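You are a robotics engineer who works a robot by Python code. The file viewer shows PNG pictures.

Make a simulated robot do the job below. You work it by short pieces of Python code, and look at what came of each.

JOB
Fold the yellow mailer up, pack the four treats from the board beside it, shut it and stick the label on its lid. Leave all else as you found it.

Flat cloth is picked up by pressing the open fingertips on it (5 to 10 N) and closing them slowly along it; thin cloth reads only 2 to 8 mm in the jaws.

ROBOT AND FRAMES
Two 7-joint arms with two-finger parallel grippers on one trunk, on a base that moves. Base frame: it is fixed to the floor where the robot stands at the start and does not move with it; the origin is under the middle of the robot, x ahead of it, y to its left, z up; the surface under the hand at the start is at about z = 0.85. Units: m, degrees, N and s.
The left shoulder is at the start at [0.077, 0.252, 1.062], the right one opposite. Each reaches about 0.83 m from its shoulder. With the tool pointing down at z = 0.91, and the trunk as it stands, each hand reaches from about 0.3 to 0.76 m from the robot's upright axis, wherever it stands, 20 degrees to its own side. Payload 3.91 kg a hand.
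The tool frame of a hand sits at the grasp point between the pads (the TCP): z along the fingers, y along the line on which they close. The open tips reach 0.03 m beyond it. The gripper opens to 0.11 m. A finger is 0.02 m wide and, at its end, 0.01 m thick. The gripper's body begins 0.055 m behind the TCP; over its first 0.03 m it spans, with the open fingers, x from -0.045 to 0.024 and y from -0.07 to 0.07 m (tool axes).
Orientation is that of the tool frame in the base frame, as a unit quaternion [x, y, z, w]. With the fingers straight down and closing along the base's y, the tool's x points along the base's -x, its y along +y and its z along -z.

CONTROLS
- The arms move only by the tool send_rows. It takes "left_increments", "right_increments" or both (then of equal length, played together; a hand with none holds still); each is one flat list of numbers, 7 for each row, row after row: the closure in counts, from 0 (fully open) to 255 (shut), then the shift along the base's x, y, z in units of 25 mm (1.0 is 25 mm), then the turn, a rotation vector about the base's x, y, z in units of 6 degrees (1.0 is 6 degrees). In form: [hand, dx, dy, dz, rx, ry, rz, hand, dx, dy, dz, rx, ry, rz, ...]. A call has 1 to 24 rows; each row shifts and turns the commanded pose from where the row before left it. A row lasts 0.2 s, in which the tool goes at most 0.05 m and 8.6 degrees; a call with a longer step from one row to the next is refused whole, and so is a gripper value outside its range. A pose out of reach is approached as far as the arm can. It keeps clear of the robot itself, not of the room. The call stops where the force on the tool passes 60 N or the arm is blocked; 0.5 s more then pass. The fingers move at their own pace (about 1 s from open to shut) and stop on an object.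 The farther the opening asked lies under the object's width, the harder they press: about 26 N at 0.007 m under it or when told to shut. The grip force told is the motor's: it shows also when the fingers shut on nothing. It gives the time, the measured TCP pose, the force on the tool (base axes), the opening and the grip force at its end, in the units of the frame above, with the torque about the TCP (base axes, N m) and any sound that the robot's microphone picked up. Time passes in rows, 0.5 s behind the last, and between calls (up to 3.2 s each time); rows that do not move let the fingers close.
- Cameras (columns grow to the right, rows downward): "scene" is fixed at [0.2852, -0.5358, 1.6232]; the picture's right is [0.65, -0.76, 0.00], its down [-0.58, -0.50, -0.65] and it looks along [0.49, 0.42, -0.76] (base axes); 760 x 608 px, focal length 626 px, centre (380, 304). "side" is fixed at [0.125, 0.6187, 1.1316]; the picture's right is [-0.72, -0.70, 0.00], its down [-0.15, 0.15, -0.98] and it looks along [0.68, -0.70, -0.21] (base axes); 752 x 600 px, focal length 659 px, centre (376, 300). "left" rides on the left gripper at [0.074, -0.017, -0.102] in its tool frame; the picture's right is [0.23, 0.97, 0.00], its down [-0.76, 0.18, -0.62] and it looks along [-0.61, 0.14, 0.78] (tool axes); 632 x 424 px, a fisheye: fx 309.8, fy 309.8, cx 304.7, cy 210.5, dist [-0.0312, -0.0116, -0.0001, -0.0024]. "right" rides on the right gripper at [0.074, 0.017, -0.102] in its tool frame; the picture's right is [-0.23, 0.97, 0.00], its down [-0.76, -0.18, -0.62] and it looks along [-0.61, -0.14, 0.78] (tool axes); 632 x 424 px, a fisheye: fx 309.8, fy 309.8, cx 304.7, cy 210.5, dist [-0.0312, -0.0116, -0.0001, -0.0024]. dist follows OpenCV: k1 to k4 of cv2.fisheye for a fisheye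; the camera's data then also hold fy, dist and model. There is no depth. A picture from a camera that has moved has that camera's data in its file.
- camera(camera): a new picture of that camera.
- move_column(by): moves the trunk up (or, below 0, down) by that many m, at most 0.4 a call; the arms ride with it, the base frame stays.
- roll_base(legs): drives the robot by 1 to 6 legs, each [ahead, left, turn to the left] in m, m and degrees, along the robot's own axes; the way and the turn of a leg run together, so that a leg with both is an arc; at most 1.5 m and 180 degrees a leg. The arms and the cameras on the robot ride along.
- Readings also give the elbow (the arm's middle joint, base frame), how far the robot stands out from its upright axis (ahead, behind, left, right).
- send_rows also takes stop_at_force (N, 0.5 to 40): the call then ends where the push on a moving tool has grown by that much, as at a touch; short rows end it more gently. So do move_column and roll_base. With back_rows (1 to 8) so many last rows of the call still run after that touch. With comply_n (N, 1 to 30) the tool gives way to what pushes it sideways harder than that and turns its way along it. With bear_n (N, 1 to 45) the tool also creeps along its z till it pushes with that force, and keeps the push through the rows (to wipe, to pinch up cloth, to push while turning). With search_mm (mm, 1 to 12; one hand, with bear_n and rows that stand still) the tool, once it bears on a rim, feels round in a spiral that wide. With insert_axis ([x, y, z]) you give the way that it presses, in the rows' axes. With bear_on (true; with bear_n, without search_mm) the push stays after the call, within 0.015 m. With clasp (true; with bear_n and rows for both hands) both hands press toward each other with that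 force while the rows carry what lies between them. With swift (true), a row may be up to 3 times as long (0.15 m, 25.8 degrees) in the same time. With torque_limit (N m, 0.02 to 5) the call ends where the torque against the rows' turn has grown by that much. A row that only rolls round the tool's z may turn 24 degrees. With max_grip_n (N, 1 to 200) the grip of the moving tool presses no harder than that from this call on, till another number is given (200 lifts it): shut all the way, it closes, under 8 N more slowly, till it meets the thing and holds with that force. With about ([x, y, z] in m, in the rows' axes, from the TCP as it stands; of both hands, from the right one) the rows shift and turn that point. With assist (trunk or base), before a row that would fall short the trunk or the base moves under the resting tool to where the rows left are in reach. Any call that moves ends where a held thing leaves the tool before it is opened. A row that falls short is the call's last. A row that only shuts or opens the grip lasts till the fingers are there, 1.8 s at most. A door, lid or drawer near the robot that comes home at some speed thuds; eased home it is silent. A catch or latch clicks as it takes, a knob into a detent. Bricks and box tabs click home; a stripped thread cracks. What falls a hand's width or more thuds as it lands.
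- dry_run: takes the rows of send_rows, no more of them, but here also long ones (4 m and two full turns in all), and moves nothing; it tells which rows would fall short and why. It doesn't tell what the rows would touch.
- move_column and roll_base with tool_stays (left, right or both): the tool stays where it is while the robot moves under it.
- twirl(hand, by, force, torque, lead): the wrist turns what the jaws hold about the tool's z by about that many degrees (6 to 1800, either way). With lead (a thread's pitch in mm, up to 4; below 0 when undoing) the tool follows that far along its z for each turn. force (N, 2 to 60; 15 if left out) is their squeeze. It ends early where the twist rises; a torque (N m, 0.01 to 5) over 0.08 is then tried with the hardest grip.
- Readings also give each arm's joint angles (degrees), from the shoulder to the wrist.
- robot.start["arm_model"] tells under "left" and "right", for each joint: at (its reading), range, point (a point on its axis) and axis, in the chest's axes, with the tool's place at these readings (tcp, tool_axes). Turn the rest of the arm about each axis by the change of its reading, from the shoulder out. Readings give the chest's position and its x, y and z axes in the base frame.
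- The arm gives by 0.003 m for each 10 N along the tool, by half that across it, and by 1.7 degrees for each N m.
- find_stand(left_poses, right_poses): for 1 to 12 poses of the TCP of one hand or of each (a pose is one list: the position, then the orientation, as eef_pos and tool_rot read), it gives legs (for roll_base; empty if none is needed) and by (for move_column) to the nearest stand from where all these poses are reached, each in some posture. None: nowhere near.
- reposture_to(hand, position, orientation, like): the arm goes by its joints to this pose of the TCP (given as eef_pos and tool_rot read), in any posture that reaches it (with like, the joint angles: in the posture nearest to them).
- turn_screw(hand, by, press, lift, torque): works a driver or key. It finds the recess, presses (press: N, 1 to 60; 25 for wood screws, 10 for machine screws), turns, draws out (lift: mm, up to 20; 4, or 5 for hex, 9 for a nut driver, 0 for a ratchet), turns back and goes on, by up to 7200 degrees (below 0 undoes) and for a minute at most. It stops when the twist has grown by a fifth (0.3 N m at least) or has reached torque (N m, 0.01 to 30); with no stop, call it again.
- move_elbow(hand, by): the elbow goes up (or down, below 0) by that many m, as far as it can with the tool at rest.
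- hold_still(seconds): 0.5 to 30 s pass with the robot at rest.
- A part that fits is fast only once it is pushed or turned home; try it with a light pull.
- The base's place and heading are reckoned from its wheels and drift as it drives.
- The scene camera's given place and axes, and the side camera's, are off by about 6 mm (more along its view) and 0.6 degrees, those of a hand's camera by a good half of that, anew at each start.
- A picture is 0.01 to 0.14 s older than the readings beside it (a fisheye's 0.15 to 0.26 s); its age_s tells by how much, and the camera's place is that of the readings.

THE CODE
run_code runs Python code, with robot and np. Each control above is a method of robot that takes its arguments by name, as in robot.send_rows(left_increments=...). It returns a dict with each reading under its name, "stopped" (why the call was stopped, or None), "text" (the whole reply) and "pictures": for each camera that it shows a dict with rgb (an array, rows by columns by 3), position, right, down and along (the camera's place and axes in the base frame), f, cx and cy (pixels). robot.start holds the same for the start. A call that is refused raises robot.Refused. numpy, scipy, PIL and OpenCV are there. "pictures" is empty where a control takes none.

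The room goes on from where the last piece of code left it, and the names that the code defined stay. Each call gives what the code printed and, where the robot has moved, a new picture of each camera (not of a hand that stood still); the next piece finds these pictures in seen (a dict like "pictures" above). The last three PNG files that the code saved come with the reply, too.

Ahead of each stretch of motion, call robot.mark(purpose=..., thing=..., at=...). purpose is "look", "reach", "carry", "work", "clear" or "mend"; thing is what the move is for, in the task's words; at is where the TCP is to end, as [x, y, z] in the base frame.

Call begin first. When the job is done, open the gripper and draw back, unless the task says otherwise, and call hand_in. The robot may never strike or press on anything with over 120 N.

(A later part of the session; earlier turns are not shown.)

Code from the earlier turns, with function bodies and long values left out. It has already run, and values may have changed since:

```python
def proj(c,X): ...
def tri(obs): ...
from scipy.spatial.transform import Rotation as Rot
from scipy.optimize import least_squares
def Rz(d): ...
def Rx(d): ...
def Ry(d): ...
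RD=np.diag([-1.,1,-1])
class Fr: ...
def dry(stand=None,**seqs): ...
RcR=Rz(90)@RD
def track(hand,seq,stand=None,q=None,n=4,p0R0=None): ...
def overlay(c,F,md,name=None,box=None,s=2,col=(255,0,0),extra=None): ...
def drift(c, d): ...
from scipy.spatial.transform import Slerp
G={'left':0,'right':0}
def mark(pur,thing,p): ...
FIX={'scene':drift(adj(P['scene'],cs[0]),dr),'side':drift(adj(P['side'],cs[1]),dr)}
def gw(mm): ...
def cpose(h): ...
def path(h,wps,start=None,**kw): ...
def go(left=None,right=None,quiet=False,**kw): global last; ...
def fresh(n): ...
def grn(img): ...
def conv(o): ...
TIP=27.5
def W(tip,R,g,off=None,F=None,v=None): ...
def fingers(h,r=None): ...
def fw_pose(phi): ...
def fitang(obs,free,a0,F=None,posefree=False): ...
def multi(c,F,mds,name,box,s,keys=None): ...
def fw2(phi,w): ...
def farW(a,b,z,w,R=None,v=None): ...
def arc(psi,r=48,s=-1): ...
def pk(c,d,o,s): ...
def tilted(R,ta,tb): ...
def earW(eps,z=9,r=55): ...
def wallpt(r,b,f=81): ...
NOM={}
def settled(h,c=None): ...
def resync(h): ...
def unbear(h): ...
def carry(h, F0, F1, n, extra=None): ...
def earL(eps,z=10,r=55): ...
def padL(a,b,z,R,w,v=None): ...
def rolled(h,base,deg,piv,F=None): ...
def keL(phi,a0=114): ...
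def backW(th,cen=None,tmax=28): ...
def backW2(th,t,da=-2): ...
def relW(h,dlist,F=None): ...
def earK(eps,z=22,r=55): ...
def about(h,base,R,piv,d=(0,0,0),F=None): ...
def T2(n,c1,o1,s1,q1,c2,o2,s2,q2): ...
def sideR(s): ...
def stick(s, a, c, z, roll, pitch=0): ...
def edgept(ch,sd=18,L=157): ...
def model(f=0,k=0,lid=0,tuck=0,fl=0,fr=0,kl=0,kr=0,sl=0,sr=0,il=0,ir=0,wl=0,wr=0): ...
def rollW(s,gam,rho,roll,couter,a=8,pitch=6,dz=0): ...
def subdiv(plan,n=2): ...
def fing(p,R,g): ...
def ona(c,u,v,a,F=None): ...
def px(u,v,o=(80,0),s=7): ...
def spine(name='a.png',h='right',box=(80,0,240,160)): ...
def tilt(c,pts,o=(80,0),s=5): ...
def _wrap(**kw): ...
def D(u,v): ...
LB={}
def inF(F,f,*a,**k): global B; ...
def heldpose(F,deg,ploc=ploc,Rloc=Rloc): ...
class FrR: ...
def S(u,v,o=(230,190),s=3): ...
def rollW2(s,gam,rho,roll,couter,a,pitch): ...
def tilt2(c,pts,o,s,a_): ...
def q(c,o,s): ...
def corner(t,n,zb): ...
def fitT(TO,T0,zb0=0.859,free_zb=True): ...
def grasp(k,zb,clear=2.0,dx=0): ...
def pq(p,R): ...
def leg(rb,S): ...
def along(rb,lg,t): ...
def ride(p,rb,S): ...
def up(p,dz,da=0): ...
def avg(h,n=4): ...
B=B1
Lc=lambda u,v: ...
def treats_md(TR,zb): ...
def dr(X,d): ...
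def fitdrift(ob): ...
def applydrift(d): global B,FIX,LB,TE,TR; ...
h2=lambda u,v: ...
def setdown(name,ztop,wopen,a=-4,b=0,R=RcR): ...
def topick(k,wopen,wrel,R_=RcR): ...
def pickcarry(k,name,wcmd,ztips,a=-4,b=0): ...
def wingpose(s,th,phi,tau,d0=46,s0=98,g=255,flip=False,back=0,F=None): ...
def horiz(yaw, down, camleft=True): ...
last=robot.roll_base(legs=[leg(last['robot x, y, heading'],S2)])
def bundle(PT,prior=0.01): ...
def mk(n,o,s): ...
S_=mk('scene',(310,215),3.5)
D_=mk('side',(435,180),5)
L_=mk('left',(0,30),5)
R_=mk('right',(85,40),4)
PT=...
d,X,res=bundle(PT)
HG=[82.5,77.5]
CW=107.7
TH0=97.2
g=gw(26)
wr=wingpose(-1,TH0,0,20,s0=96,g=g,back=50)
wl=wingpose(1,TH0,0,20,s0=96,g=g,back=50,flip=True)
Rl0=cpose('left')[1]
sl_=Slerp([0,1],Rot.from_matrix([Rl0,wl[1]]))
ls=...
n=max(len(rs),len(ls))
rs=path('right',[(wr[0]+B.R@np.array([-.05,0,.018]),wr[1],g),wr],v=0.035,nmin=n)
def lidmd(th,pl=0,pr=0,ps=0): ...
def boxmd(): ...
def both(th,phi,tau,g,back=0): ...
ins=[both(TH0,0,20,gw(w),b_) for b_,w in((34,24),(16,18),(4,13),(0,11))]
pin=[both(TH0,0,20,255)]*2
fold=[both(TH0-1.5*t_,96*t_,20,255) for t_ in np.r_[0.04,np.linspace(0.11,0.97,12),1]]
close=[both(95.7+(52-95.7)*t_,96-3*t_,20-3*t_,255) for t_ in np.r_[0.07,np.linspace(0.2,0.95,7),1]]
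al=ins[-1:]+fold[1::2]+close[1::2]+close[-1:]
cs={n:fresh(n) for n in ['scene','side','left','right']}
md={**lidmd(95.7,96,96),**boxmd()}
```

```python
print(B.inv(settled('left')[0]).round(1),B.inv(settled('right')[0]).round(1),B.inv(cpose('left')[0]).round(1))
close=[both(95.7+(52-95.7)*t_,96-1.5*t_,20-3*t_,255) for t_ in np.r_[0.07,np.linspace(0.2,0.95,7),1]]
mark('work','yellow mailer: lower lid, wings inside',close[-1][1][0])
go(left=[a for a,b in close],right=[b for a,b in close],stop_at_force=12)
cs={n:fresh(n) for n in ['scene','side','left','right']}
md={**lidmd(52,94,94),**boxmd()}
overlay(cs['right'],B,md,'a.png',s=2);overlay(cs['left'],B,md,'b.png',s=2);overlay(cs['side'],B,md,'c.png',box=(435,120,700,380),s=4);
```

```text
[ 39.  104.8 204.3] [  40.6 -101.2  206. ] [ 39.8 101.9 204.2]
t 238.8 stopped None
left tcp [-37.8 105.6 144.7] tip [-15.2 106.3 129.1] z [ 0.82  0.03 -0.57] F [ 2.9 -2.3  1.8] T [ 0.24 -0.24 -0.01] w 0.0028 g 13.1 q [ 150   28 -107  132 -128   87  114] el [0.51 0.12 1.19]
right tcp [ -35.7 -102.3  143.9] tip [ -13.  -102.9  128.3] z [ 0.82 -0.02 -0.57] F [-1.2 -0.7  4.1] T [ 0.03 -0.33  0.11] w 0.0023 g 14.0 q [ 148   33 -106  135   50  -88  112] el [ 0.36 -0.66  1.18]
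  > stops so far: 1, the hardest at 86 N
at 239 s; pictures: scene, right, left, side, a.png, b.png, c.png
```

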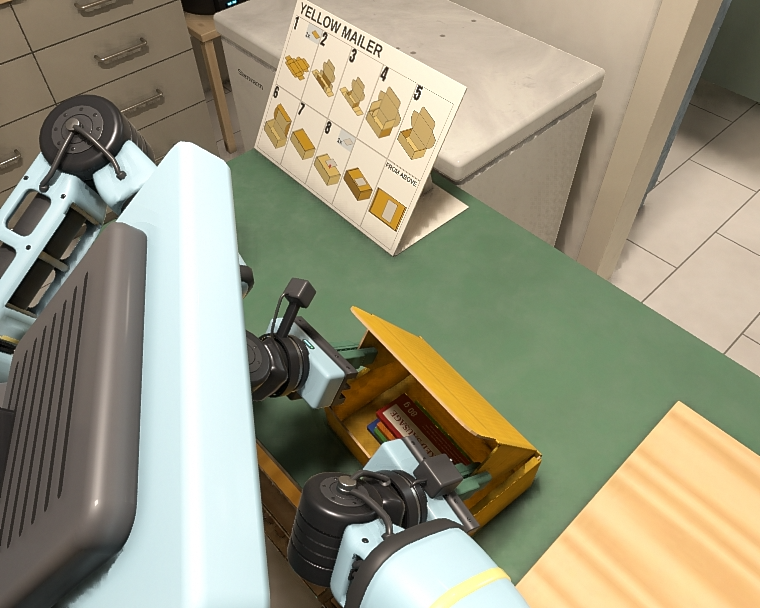

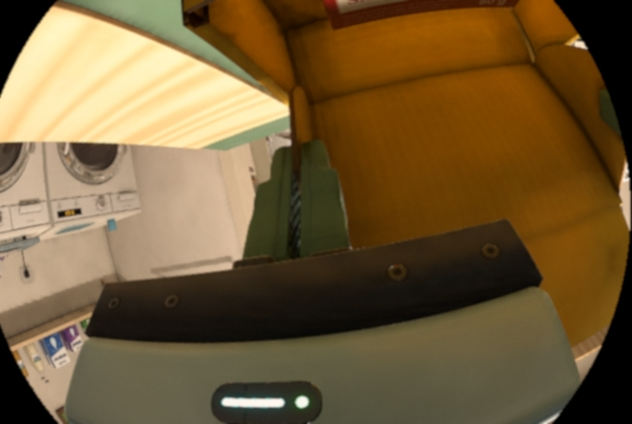

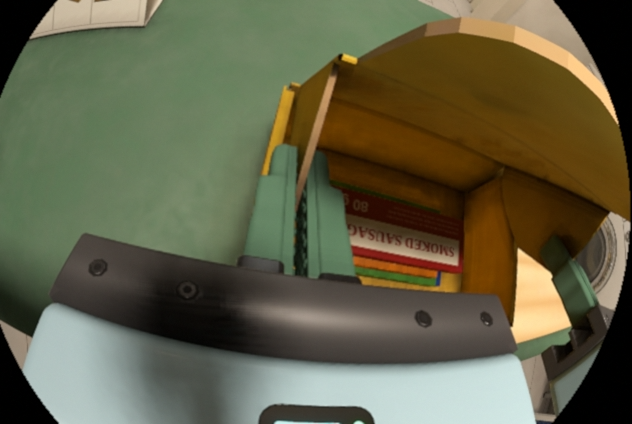

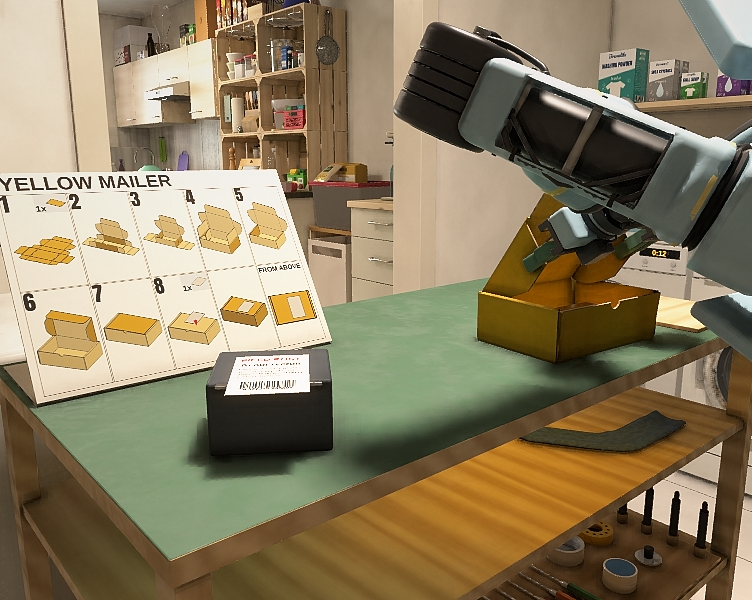

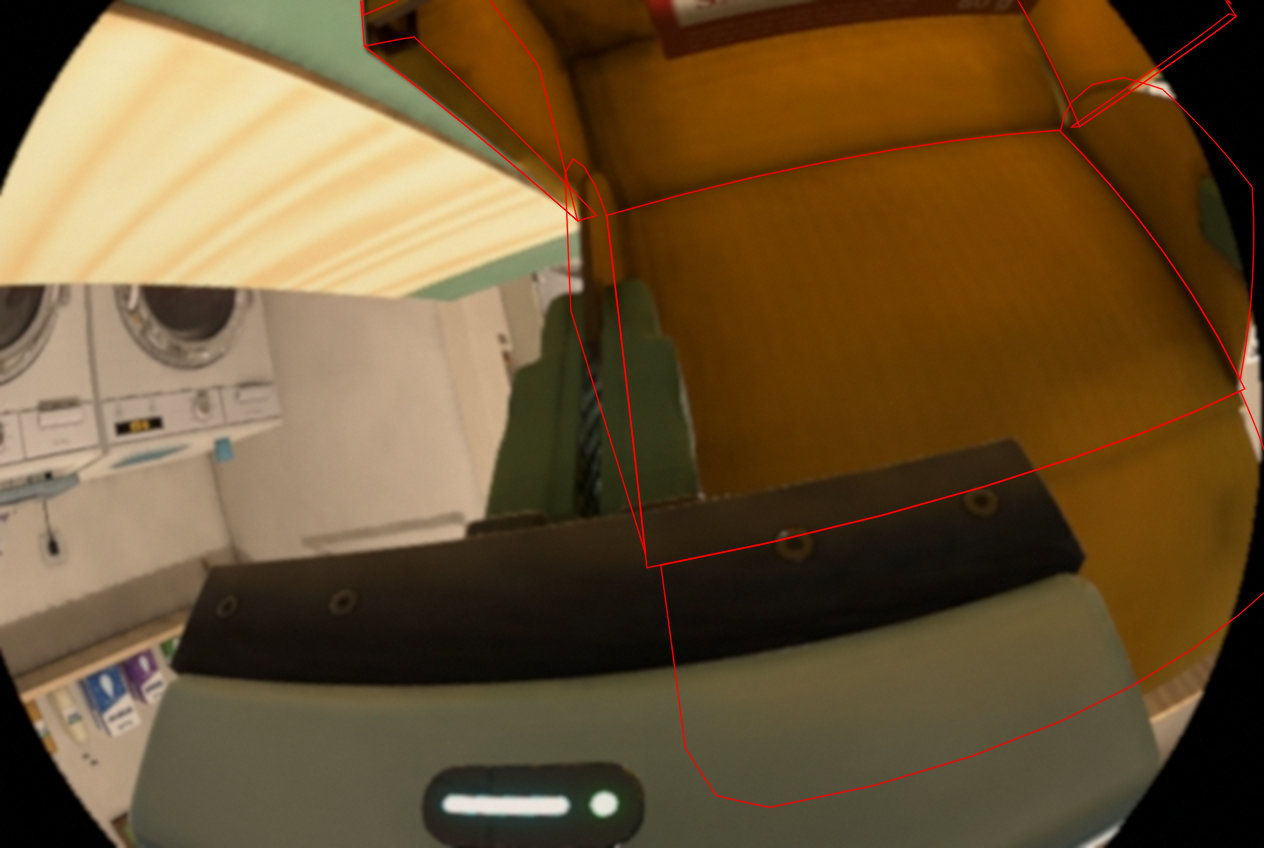

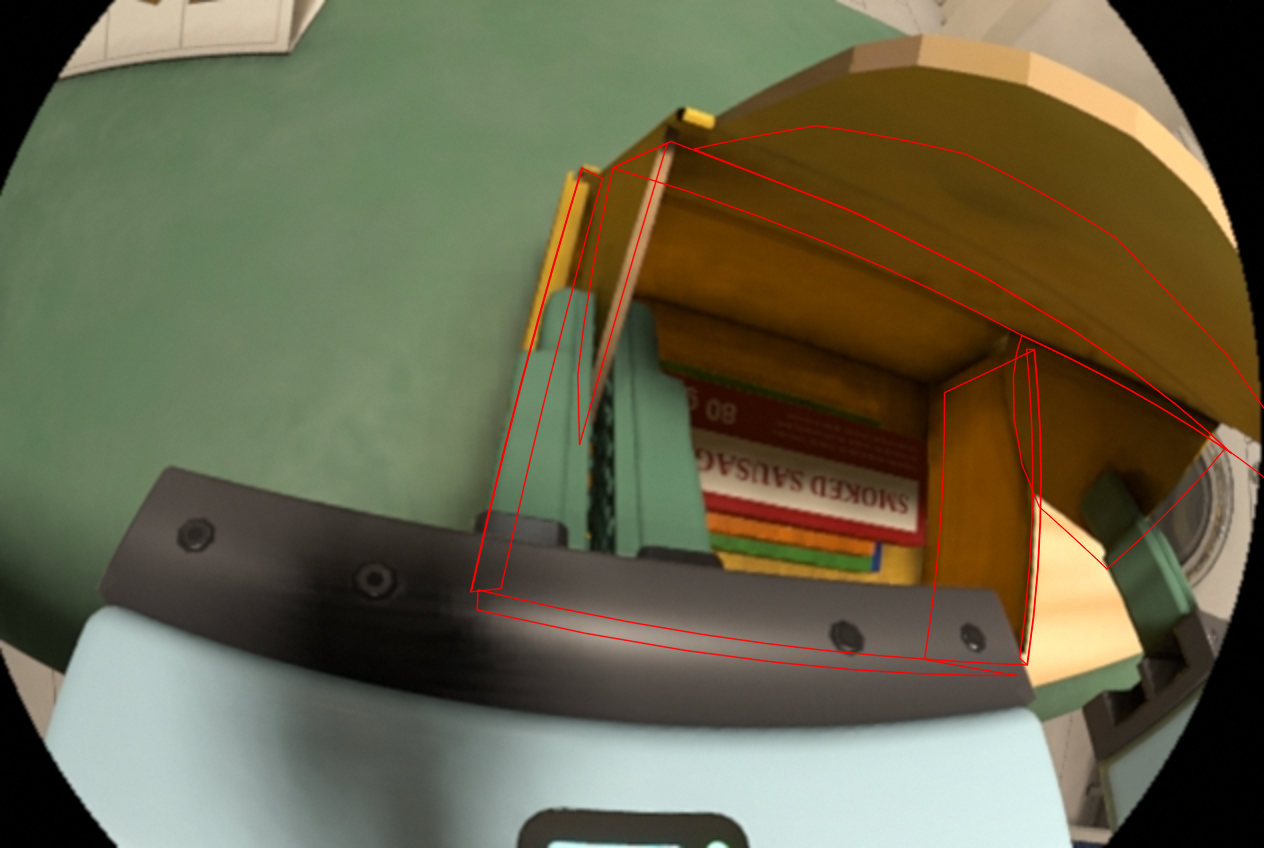

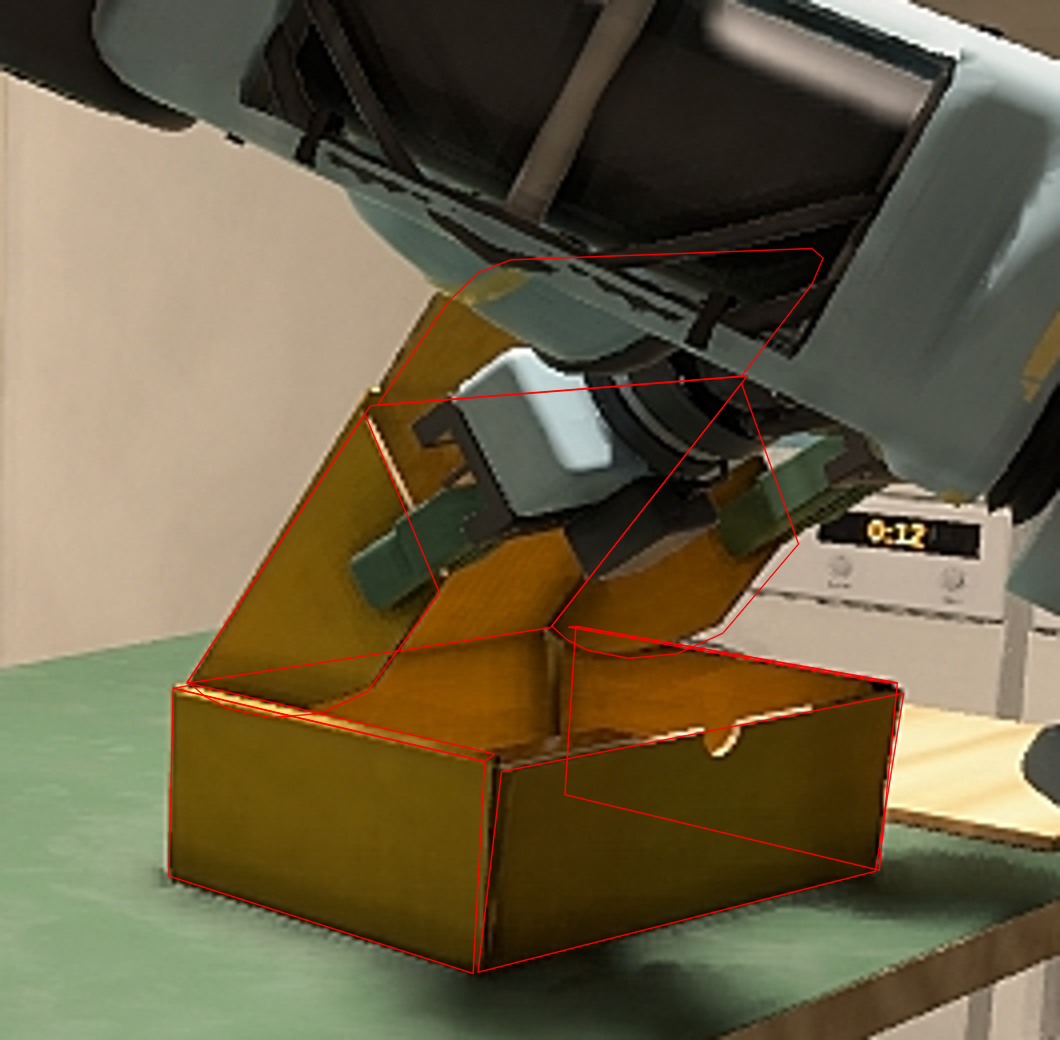

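```python
def flapgeo(th,ps):
    t=np.radians(th);h=np.array(HG)+147*np.array([-np.cos(t),np.sin(t)]);f=np.radians(th-ps)
    return h,np.array([-np.cos(f),np.sin(f)]),np.array([np.sin(f),np.cos(f)])
def tuckpose(th,ps,r,p,w,b=-8,off=0):
    h,t,n=flapgeo(th,ps);y=np.array([-np.cos(np.radians(p)),-np.sin(np.radians(p))])
    P_=h+t*r+n*(1.25+off+max(0,-8*n@y))
    return W((P_[0],b,P_[1]),Ry(-p)@RcR,gw(w),(0,w/2+1,TIP))
print((Ry(-10)@RcR).round(2))
g=gw(14)
o_=[both(52,93,17,g)]*2+[both(52,93,17,g,back=b_) for b_ in(12,32,50)]
l0,r0_=o_[-1]
G0=dict(G);G['left']=G['right']=g
st=tuckpose(55,0,47,10,72,off=14)
rs=[b for a,b in o_]+path('right',[W((-66,-185,195),Rz(12)@Ry(-40)@Rz(14)@RD,gw(30)),W((-35,-170,278),Ry(-20)@Rz(62)@RD,gw(55)),W((5,-45,282),Ry(-10)@RcR,gw(72)),st],start=r0_[:2],v=0.042,w=8)
ls=[a for a,b in o_]+path('left',[W((-75,250,170),Ry(-50)@Rz(165)@RD,g)],start=l0[:2],v=0.03)
G.update(G0)
print(len(rs),len(ls),dry(left=ls+[ls[-1]]*(len(rs)-len(ls)),right=rs))
for s_ in rs: print(B.inv(s_[0]+s_[1][:,2]*.0275).round(0),(B.R.T@s_[1][:,2]).round(2))
```

```text
[[-0.   -0.98  0.17]
 [-1.    0.    0.  ]
 [-0.   -0.17 -0.98]]
21 11 left hand would fall short: row 8, 9, 10, 11 (row 8: joint 4 at its end (1 is at the shoulder); short by 0.008 m and 1.0 degrees; the last pose is in reach with the trunk moved by -0.05 m; with assist the robot looks for a place from which the rows are in reach)
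[ -13. -105.  125.] [ 0.82 -0.02 -0.57]
[ -13. -105.  125.] [ 0.82 -0.02 -0.57]
[ -23. -105.  132.] [ 0.82 -0.02 -0.57]
[ -39. -105.  143.] [ 0.82 -0.02 -0.57]
[ -54. -105.  154.] [ 0.82 -0.02 -0.57]
[ -57. -122.  159.] [ 0.8   0.01 -0.6 ]
[ -61. -149.  168.] [ 0.76  0.06 -0.65]
[ -63. -171.  178.] [ 0.71  0.09 -0.7 ]
[ -65. -183.  189.] [ 0.66  0.12 -0.74]
[ -66. -185.  201.] [ 0.6   0.13 -0.79]
[ -64. -184.  218.] [ 0.55  0.12 -0.82]
[ -60. -182.  237.] [ 0.5   0.1  -0.86]
[ -53. -179.  255.] [ 0.45  0.08 -0.89]
[ -45. -175.  269.] [ 0.4   0.05 -0.91]
[ -37. -171.  277.] [ 0.35  0.01 -0.94]
[ -28. -159.  279.] [ 0.31  0.01 -0.95]
[ -19. -128.  281.] [ 0.27  0.01 -0.96]
[ -9. -89. 282.] [ 0.23  0.01 -0.97]
[  2. -52. 282.] [ 0.18  0.   -0.98]
[ 17. -22. 269.] [ 0.17  0.   -0.98]
[ 26.  -8. 256.] [ 0.17  0.   -0.98]
at 239 s; pictures: scene, side
```

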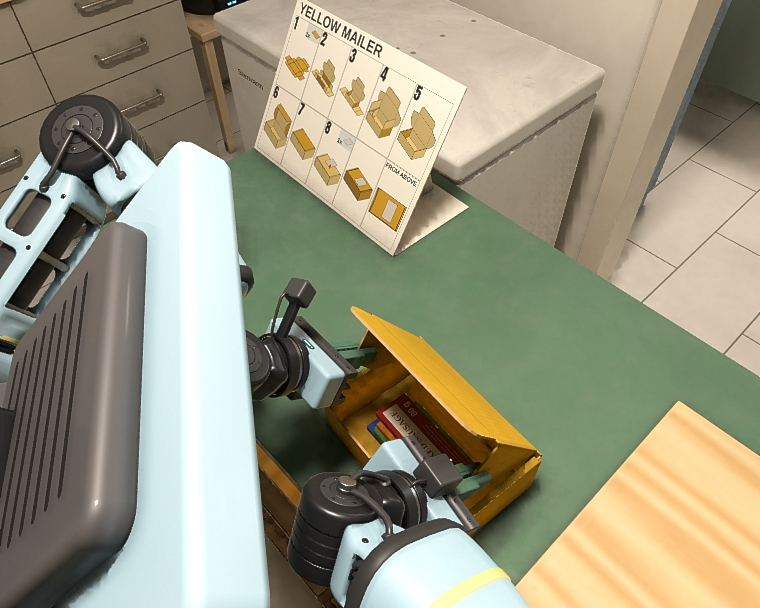

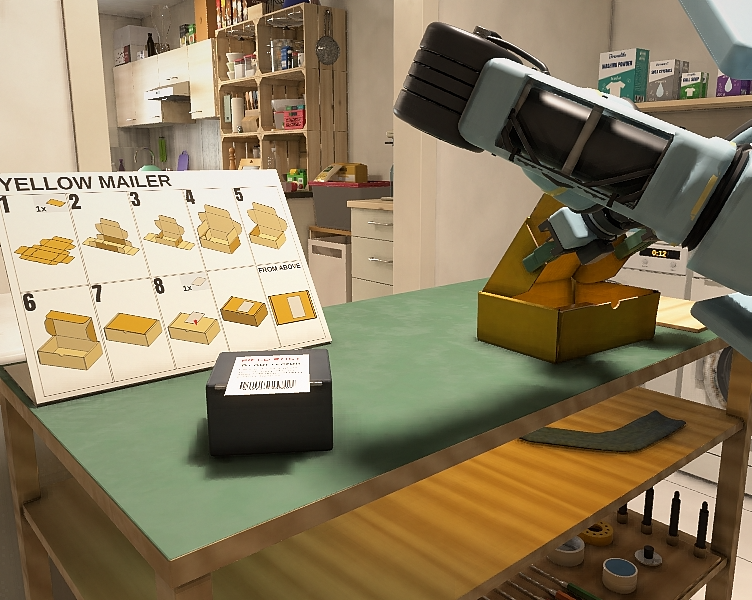

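```python
e_lab=(LB['lab_TL']+LB['lab_TR']-LB['lab_BL']-LB['lab_BR']);e_lab[2]=0;e_lab/=np.linalg.norm(e_lab);m_lab=(LB['lab_BL']+LB['lab_BR'])/2;yl=np.degrees(np.arctan2(e_lab[1],e_lab[0]))
Rlab=horiz(yl,10)
def simcam(h,p,R):
    c=dict(cs[h]);M=R@NOM[h][1];c['position']=p+R@NOM[h][0];c['right'],c['down'],c['along']=M.T;return c
cand=[]
for tip,Rb in [((-20,290,140),Rx(-40)@Ry(-25)@Rz(180)@RD),((-10,300,130),Rx(-50)@Ry(-30)@Rz(180)@RD),((0,290,140),Rx(-35)@Ry(-35)@Rz(180)@RD)]:
    p,R,_=W(tip,Rb,0);c=simcam('left',p,R);cand.append((p,R))
    print(np.degrees(Rot.from_matrix(R@l0[1].T).magnitude()).round(),np.degrees(Rot.from_matrix(R@Rlab.T).magnitude()).round(),proj(c,B.p(np.array([(82,108,78),(-4,108,196),(-43,90,250),(-66,90,78),(-83,116,75),(-50,108,142)]))).round(0).tolist())
    track('left',[l0,(p,R)])
print(np.degrees(Rot.from_matrix(l0[1]@Rlab.T).magnitude()))
```

```text
49.0 56.0 [[400.0, 80.0], [489.0, 185.0], [529.0, 243.0], [379.0, 211.0], [361.0, 225.0], [427.0, 215.0]]
l [ 149   29  -99  138 -123   94  113] err 0mm 0.0 elbow [0.51 0.12 1.2 ] wrist [ 0.4  -0.16  1.13]
l [136  78 -91 117 -68  56  45] err 0mm 0.0 elbow [0.36 0.34 1.09] wrist [0.58 0.13 1.14]
54.0 45.0 [[375.0, 100.0], [465.0, 198.0], [503.0, 247.0], [355.0, 227.0], [340.0, 242.0], [406.0, 229.0]]
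l [ 149   29  -99  138 -123   94  113] err 0mm 0.0 elbow [0.51 0.12 1.2 ] wrist [ 0.4  -0.16  1.13]
l [135  82 -96 117 -62  43  38] err 0mm 0.0 elbow [0.34 0.35 1.07] wrist [0.58 0.16 1.1 ]
39.0 55.0 [[402.0, 125.0], [496.0, 223.0], [540.0, 277.0], [386.0, 259.0], [368.0, 274.0], [434.0, 260.0]]
l [ 149   29  -99  138 -123   94  113] err 0mm 0.0 elbow [0.51 0.12 1.2 ] wrist [ 0.4  -0.16  1.13]
l [136  77 -91 121 -85  51  57] err 0mm 0.0 elbow [0.37 0.34 1.09] wrist [0.56 0.11 1.14]
83.1040403006817
at 239 s; pictures: none, as the robot has not moved
```

```python
G0=dict(G);G['left']=g
ls=[a for a,b in o_]+path('left',[W((-55,175,152),Rx(-12)@Ry(-44)@Rz(180)@RD,g),(cand[0][0],cand[0][1],g)],start=l0[:2],v=0.035,w=7)
G.update(G0)
print(len(ls),dry(left=ls+[ls[-1]]*(len(rs)-len(ls)),right=rs))
mark('clear','yellow mailer: lid wings',rs[4][0])
go(left=ls[:5],right=rs[:5],max_grip_n=200)
c_=fresh('side');overlay(c_,B,{**lidmd(54,90,90),**boxmd()},'c.png',box=(435,120,700,380),s=4)
overlay(fresh('scene'),B,{**lidmd(54,90,90),**boxmd()},'b.png',box=(310,270,600,570),s=3.5);
```

```text
14 every row is in reach
t 240.4 stopped None
left tcp [-76.8 106.6 170.5] tip [-54.3 107.1 154.7] z [ 0.82  0.02 -0.57] F [-0.5 -0.1  0.4] T [ 0.03 -0.03  0.03] w 0.0132 g 0.1 q [ 154   28 -103  138 -122   91  115] el [0.5  0.13 1.21]
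right tcp [ -74.3 -102.3  170.7] tip [ -51.8 -102.8  154.9] z [ 0.82 -0.02 -0.57] F [-0.3 -0.4 -0.3] T [-0.01  0.03  0.  ] w 0.0131 g 0.1 q [ 152   34 -102  141   57  -92  112] el [ 0.35 -0.65  1.2 ]
  > stops so far: 1, the hardest at 86 N
at 240 s; pictures: scene, right, left, side, c.png, b.png
```

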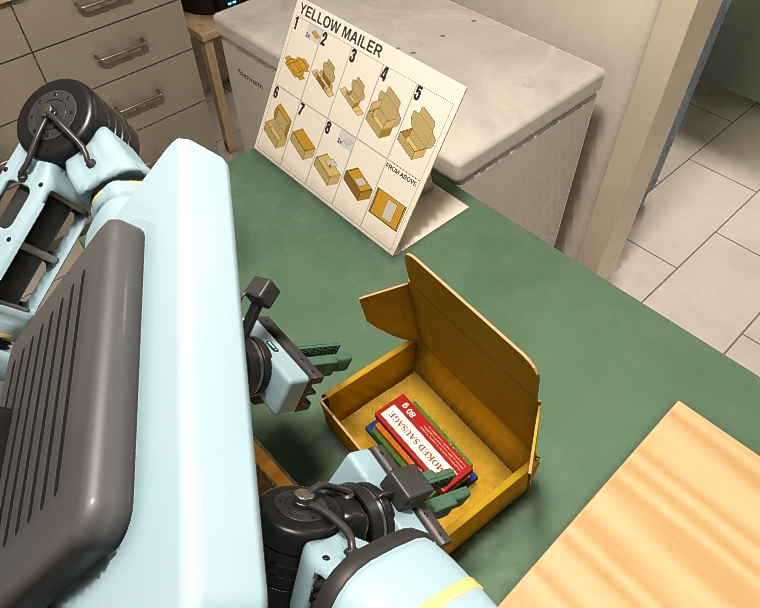

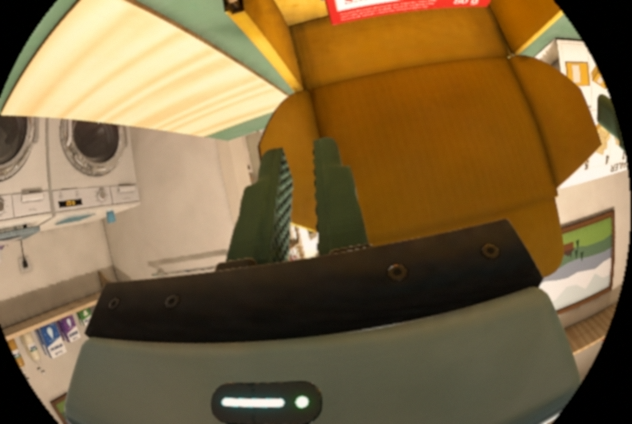

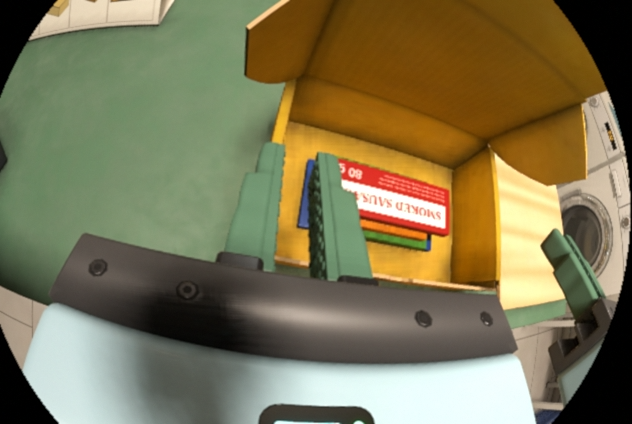

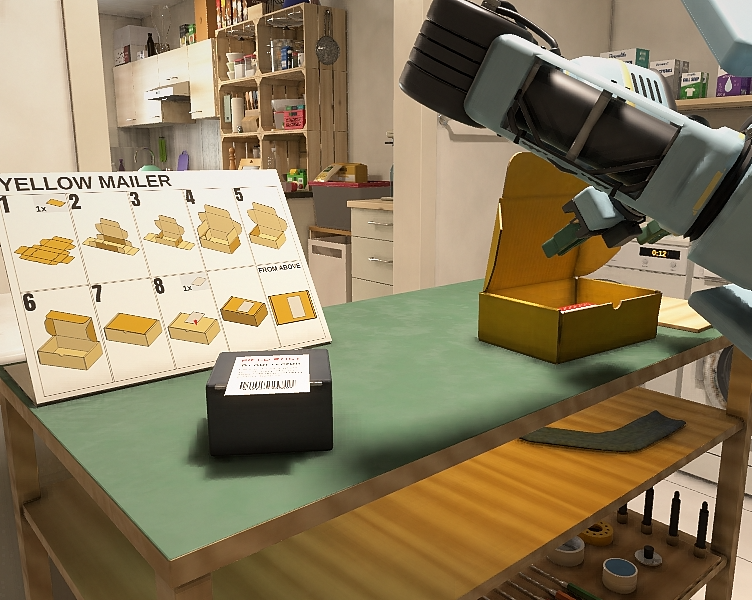

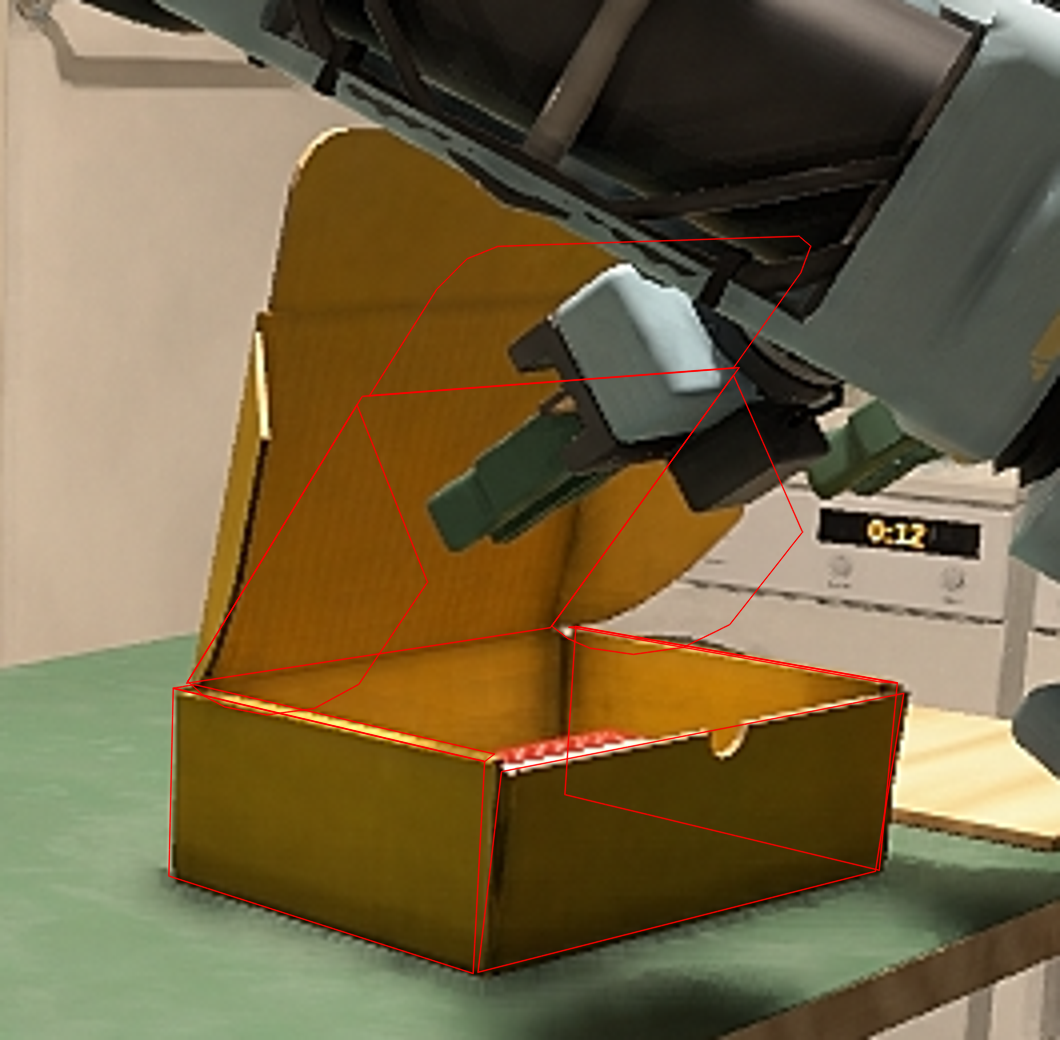

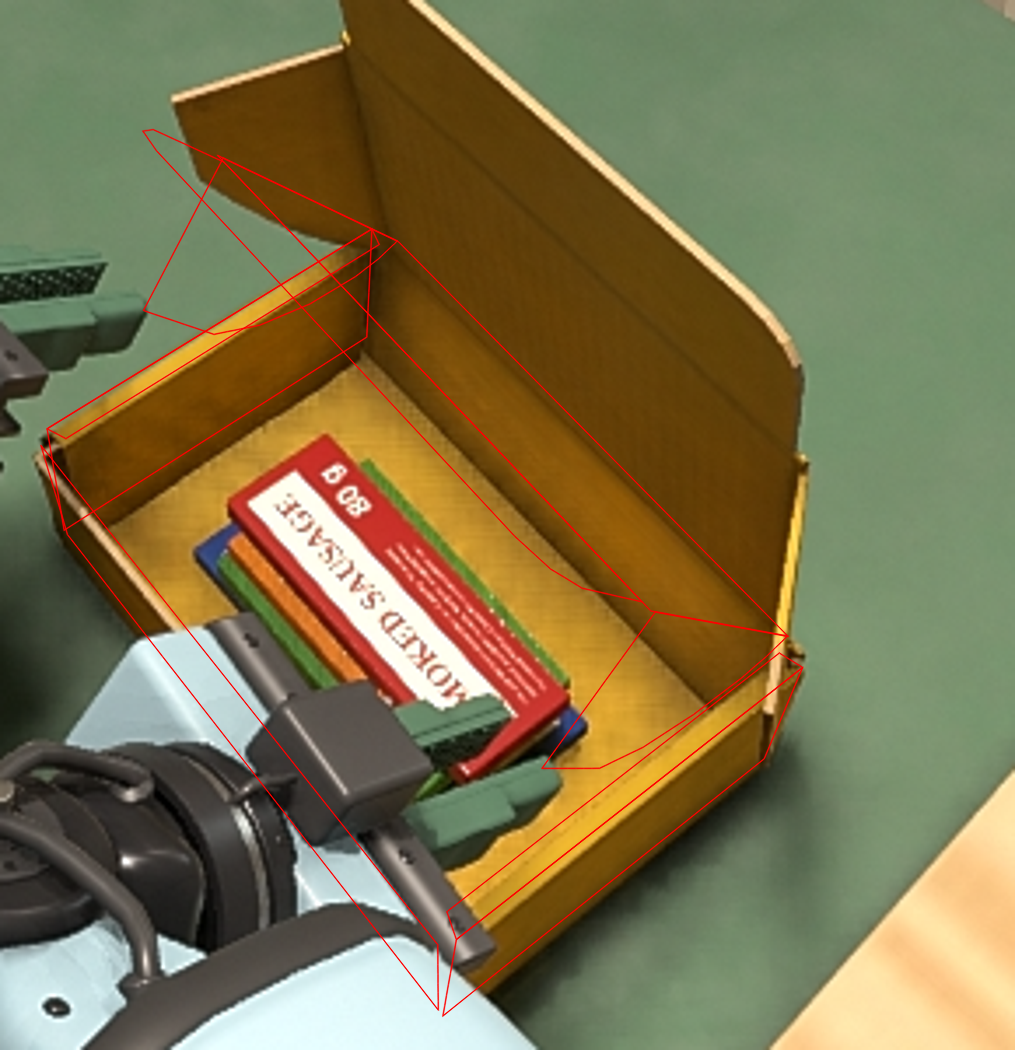

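```python
cs={n:fresh(n) for n in ['scene','side','left','right']}
def lfit(obs,x0,free=('th','pl','pr','ps'),pose=True):
    # obs: (cam name, panel, idx, u, v)
    global B
    ks=list(free)
    def un(x):
        F=Fr(B.o[0]+x[0]/1000,B.o[1]+x[1]/1000,B.o[2],B.yaw+x[2]) if pose else B
        a=dict(x0);a.update(zip(ks,x[3:]));return F,a
    def r(x):
        F,a=un(x);md={**lidmd(**a),**boxmd()}
        return np.r_[np.concatenate([(proj(cs[c],F.p(md[n][i]))[0]-(u,v))/(0.6 if c in FIX else 1.2) for c,n,i,u,v in obs]),x[:3]*0.02]
    s=least_squares(r,np.r_[0,0,0,[x0[k] for k in ks]],loss='soft_l1')
    F,a=un(s.x);print('shift',B.inv(F.o).round(1),round(F.yaw-B.yaw,2),{k:round(float(v),1) for k,v in a.items()},np.round(r(s.x)[:-3],1));return F,a
def pp(c,o,s,L): return [(c,n,i,o[0]+u/s-.5,o[1]+v/s-.5) for n,i,u,v in L]
obs=pp('scene',(310,270),3.5,[('wingL',6,173,99),('wingL',5,197,180),('lid',3,345,37),('lid',2,803,460),('front',3,38,458),('side1',3,46,438),('side1',0,64,540)])
obs+=pp('side',(435,120),4,[('lid',3,262,314),('wingL',6,265,440),('side1',0,476,972),('side1',1,171,877),('side-1',0,883,870),('front',2,906,692)])
obs+=pp('left',(0,0),1,[('wingL',6,247,27),('wingL',5,246,72),('wingR',6,583,108),('wingR',5,585,178)])
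obs+=pp('right',(0,0),1,[('wingL',6,599,146),('lid',3,556,195)])
F_,LA=lfit(obs,dict(th=80,pl=55,pr=55,ps=0),free=('th','pl','pr'))
md={**lidmd(**LA),**boxmd()}
overlay(cs['right'],F_,md,'a.png',s=2);overlay(cs['left'],F_,md,'b.png',s=2);overlay(cs['scene'],F_,md,'c.png',box=(310,240,600,570),s=3.5);
```

```text
shift [-1.1 -1.   0. ] 1.15 {'th': 78.3, 'pl': 51.0, 'pr': -24.2, 'ps': 0.0} [  0.3   0.8   1.7  -2.8  -1.8  -0.1   1.3   1.6  -0.4  -1.4  -1.4   0.1
  -1.7  -0.3  -1.4   2.   -1.6   1.3   4.1   1.1   1.2   0.5  -1.2  -0.6
  -0.5   0.1   2.1  -0.7   1.9   0.3   5.6   1.9 -22.  -47.4   1.6  -1.3
   1.4   0.9]
at 240 s; pictures: a.png, b.png, c.png
```

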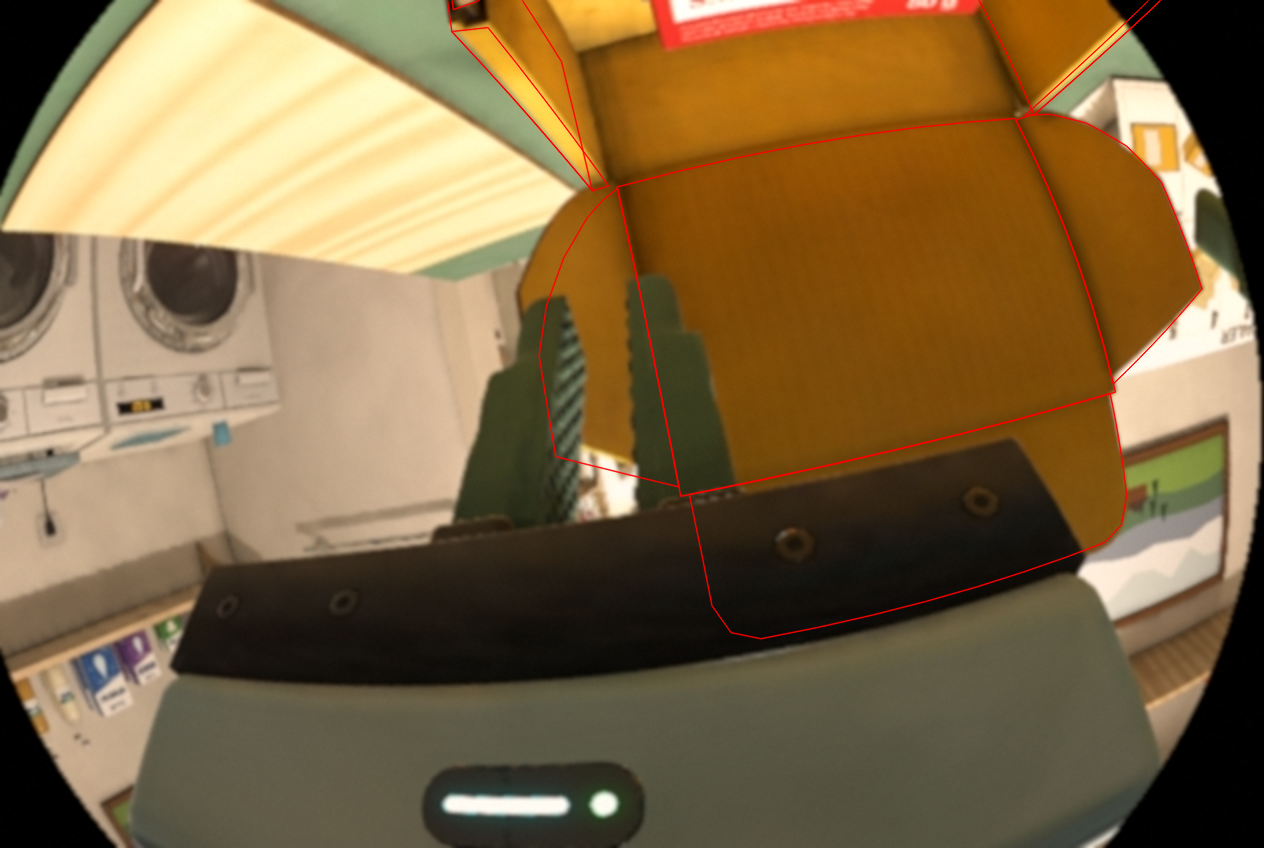

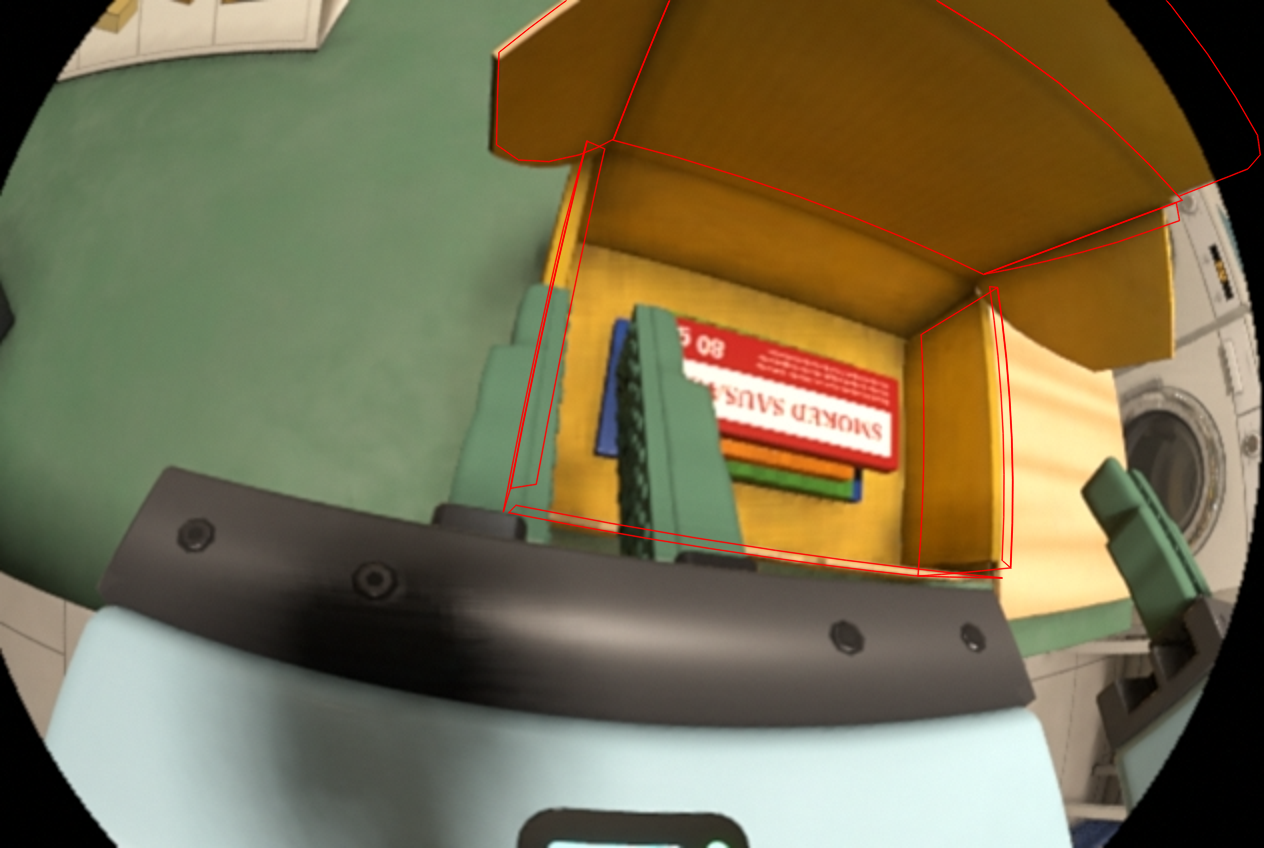

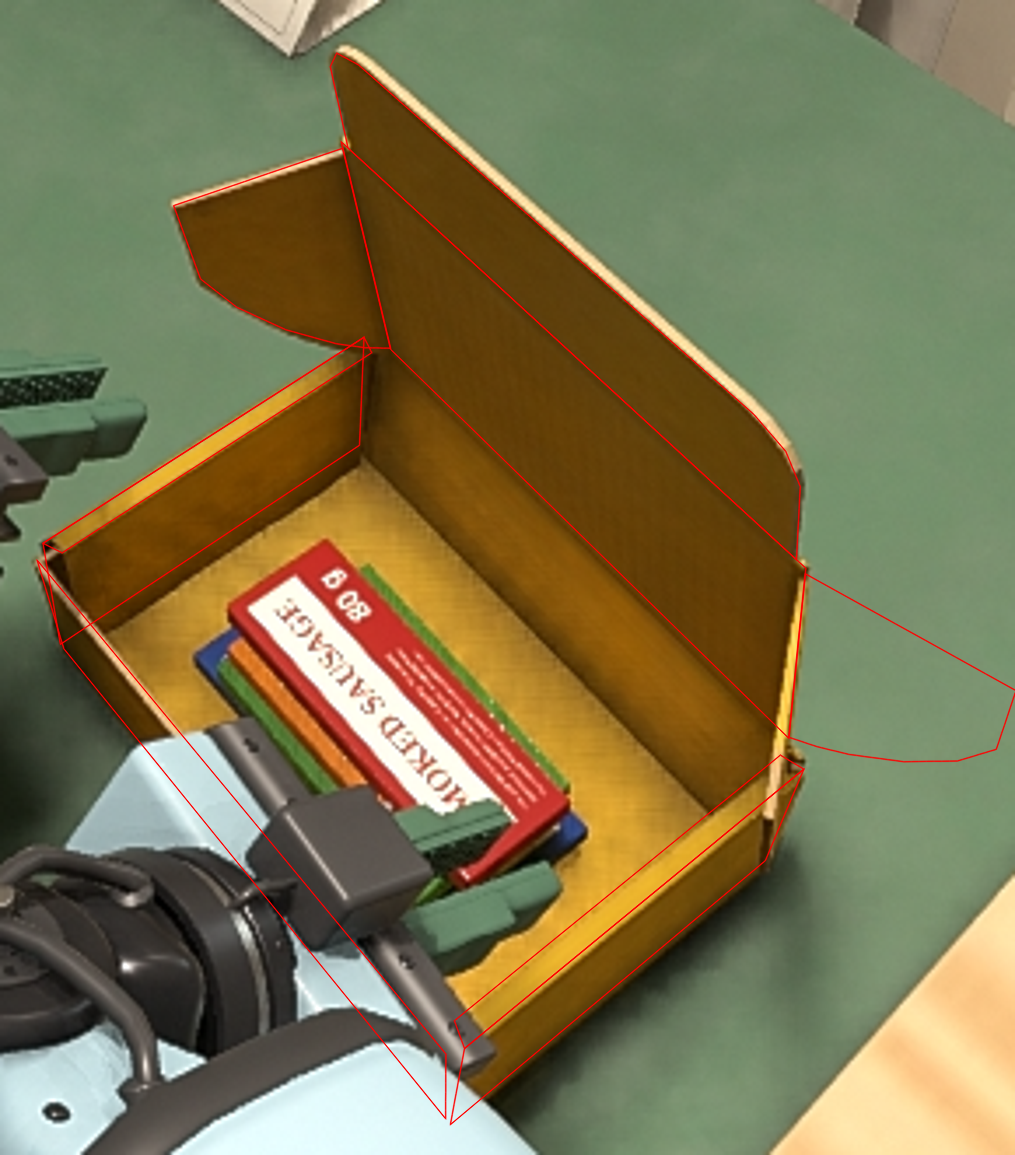

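```python
for n in ['scene','side','left','right']: cs[n]=fresh(n)
md={**lidmd(78.3,51,53),**boxmd()}
overlay(cs['scene'],F_,md,'a.png',box=(310,270,590,540),s=3.5)
overlay(cs['left'],F_,md,'b.png',s=1.6)
overlay(cs['right'],F_,md,'c.png',s=1.6)
```

```text
at 240 s; pictures: a.png, b.png, c.png
```

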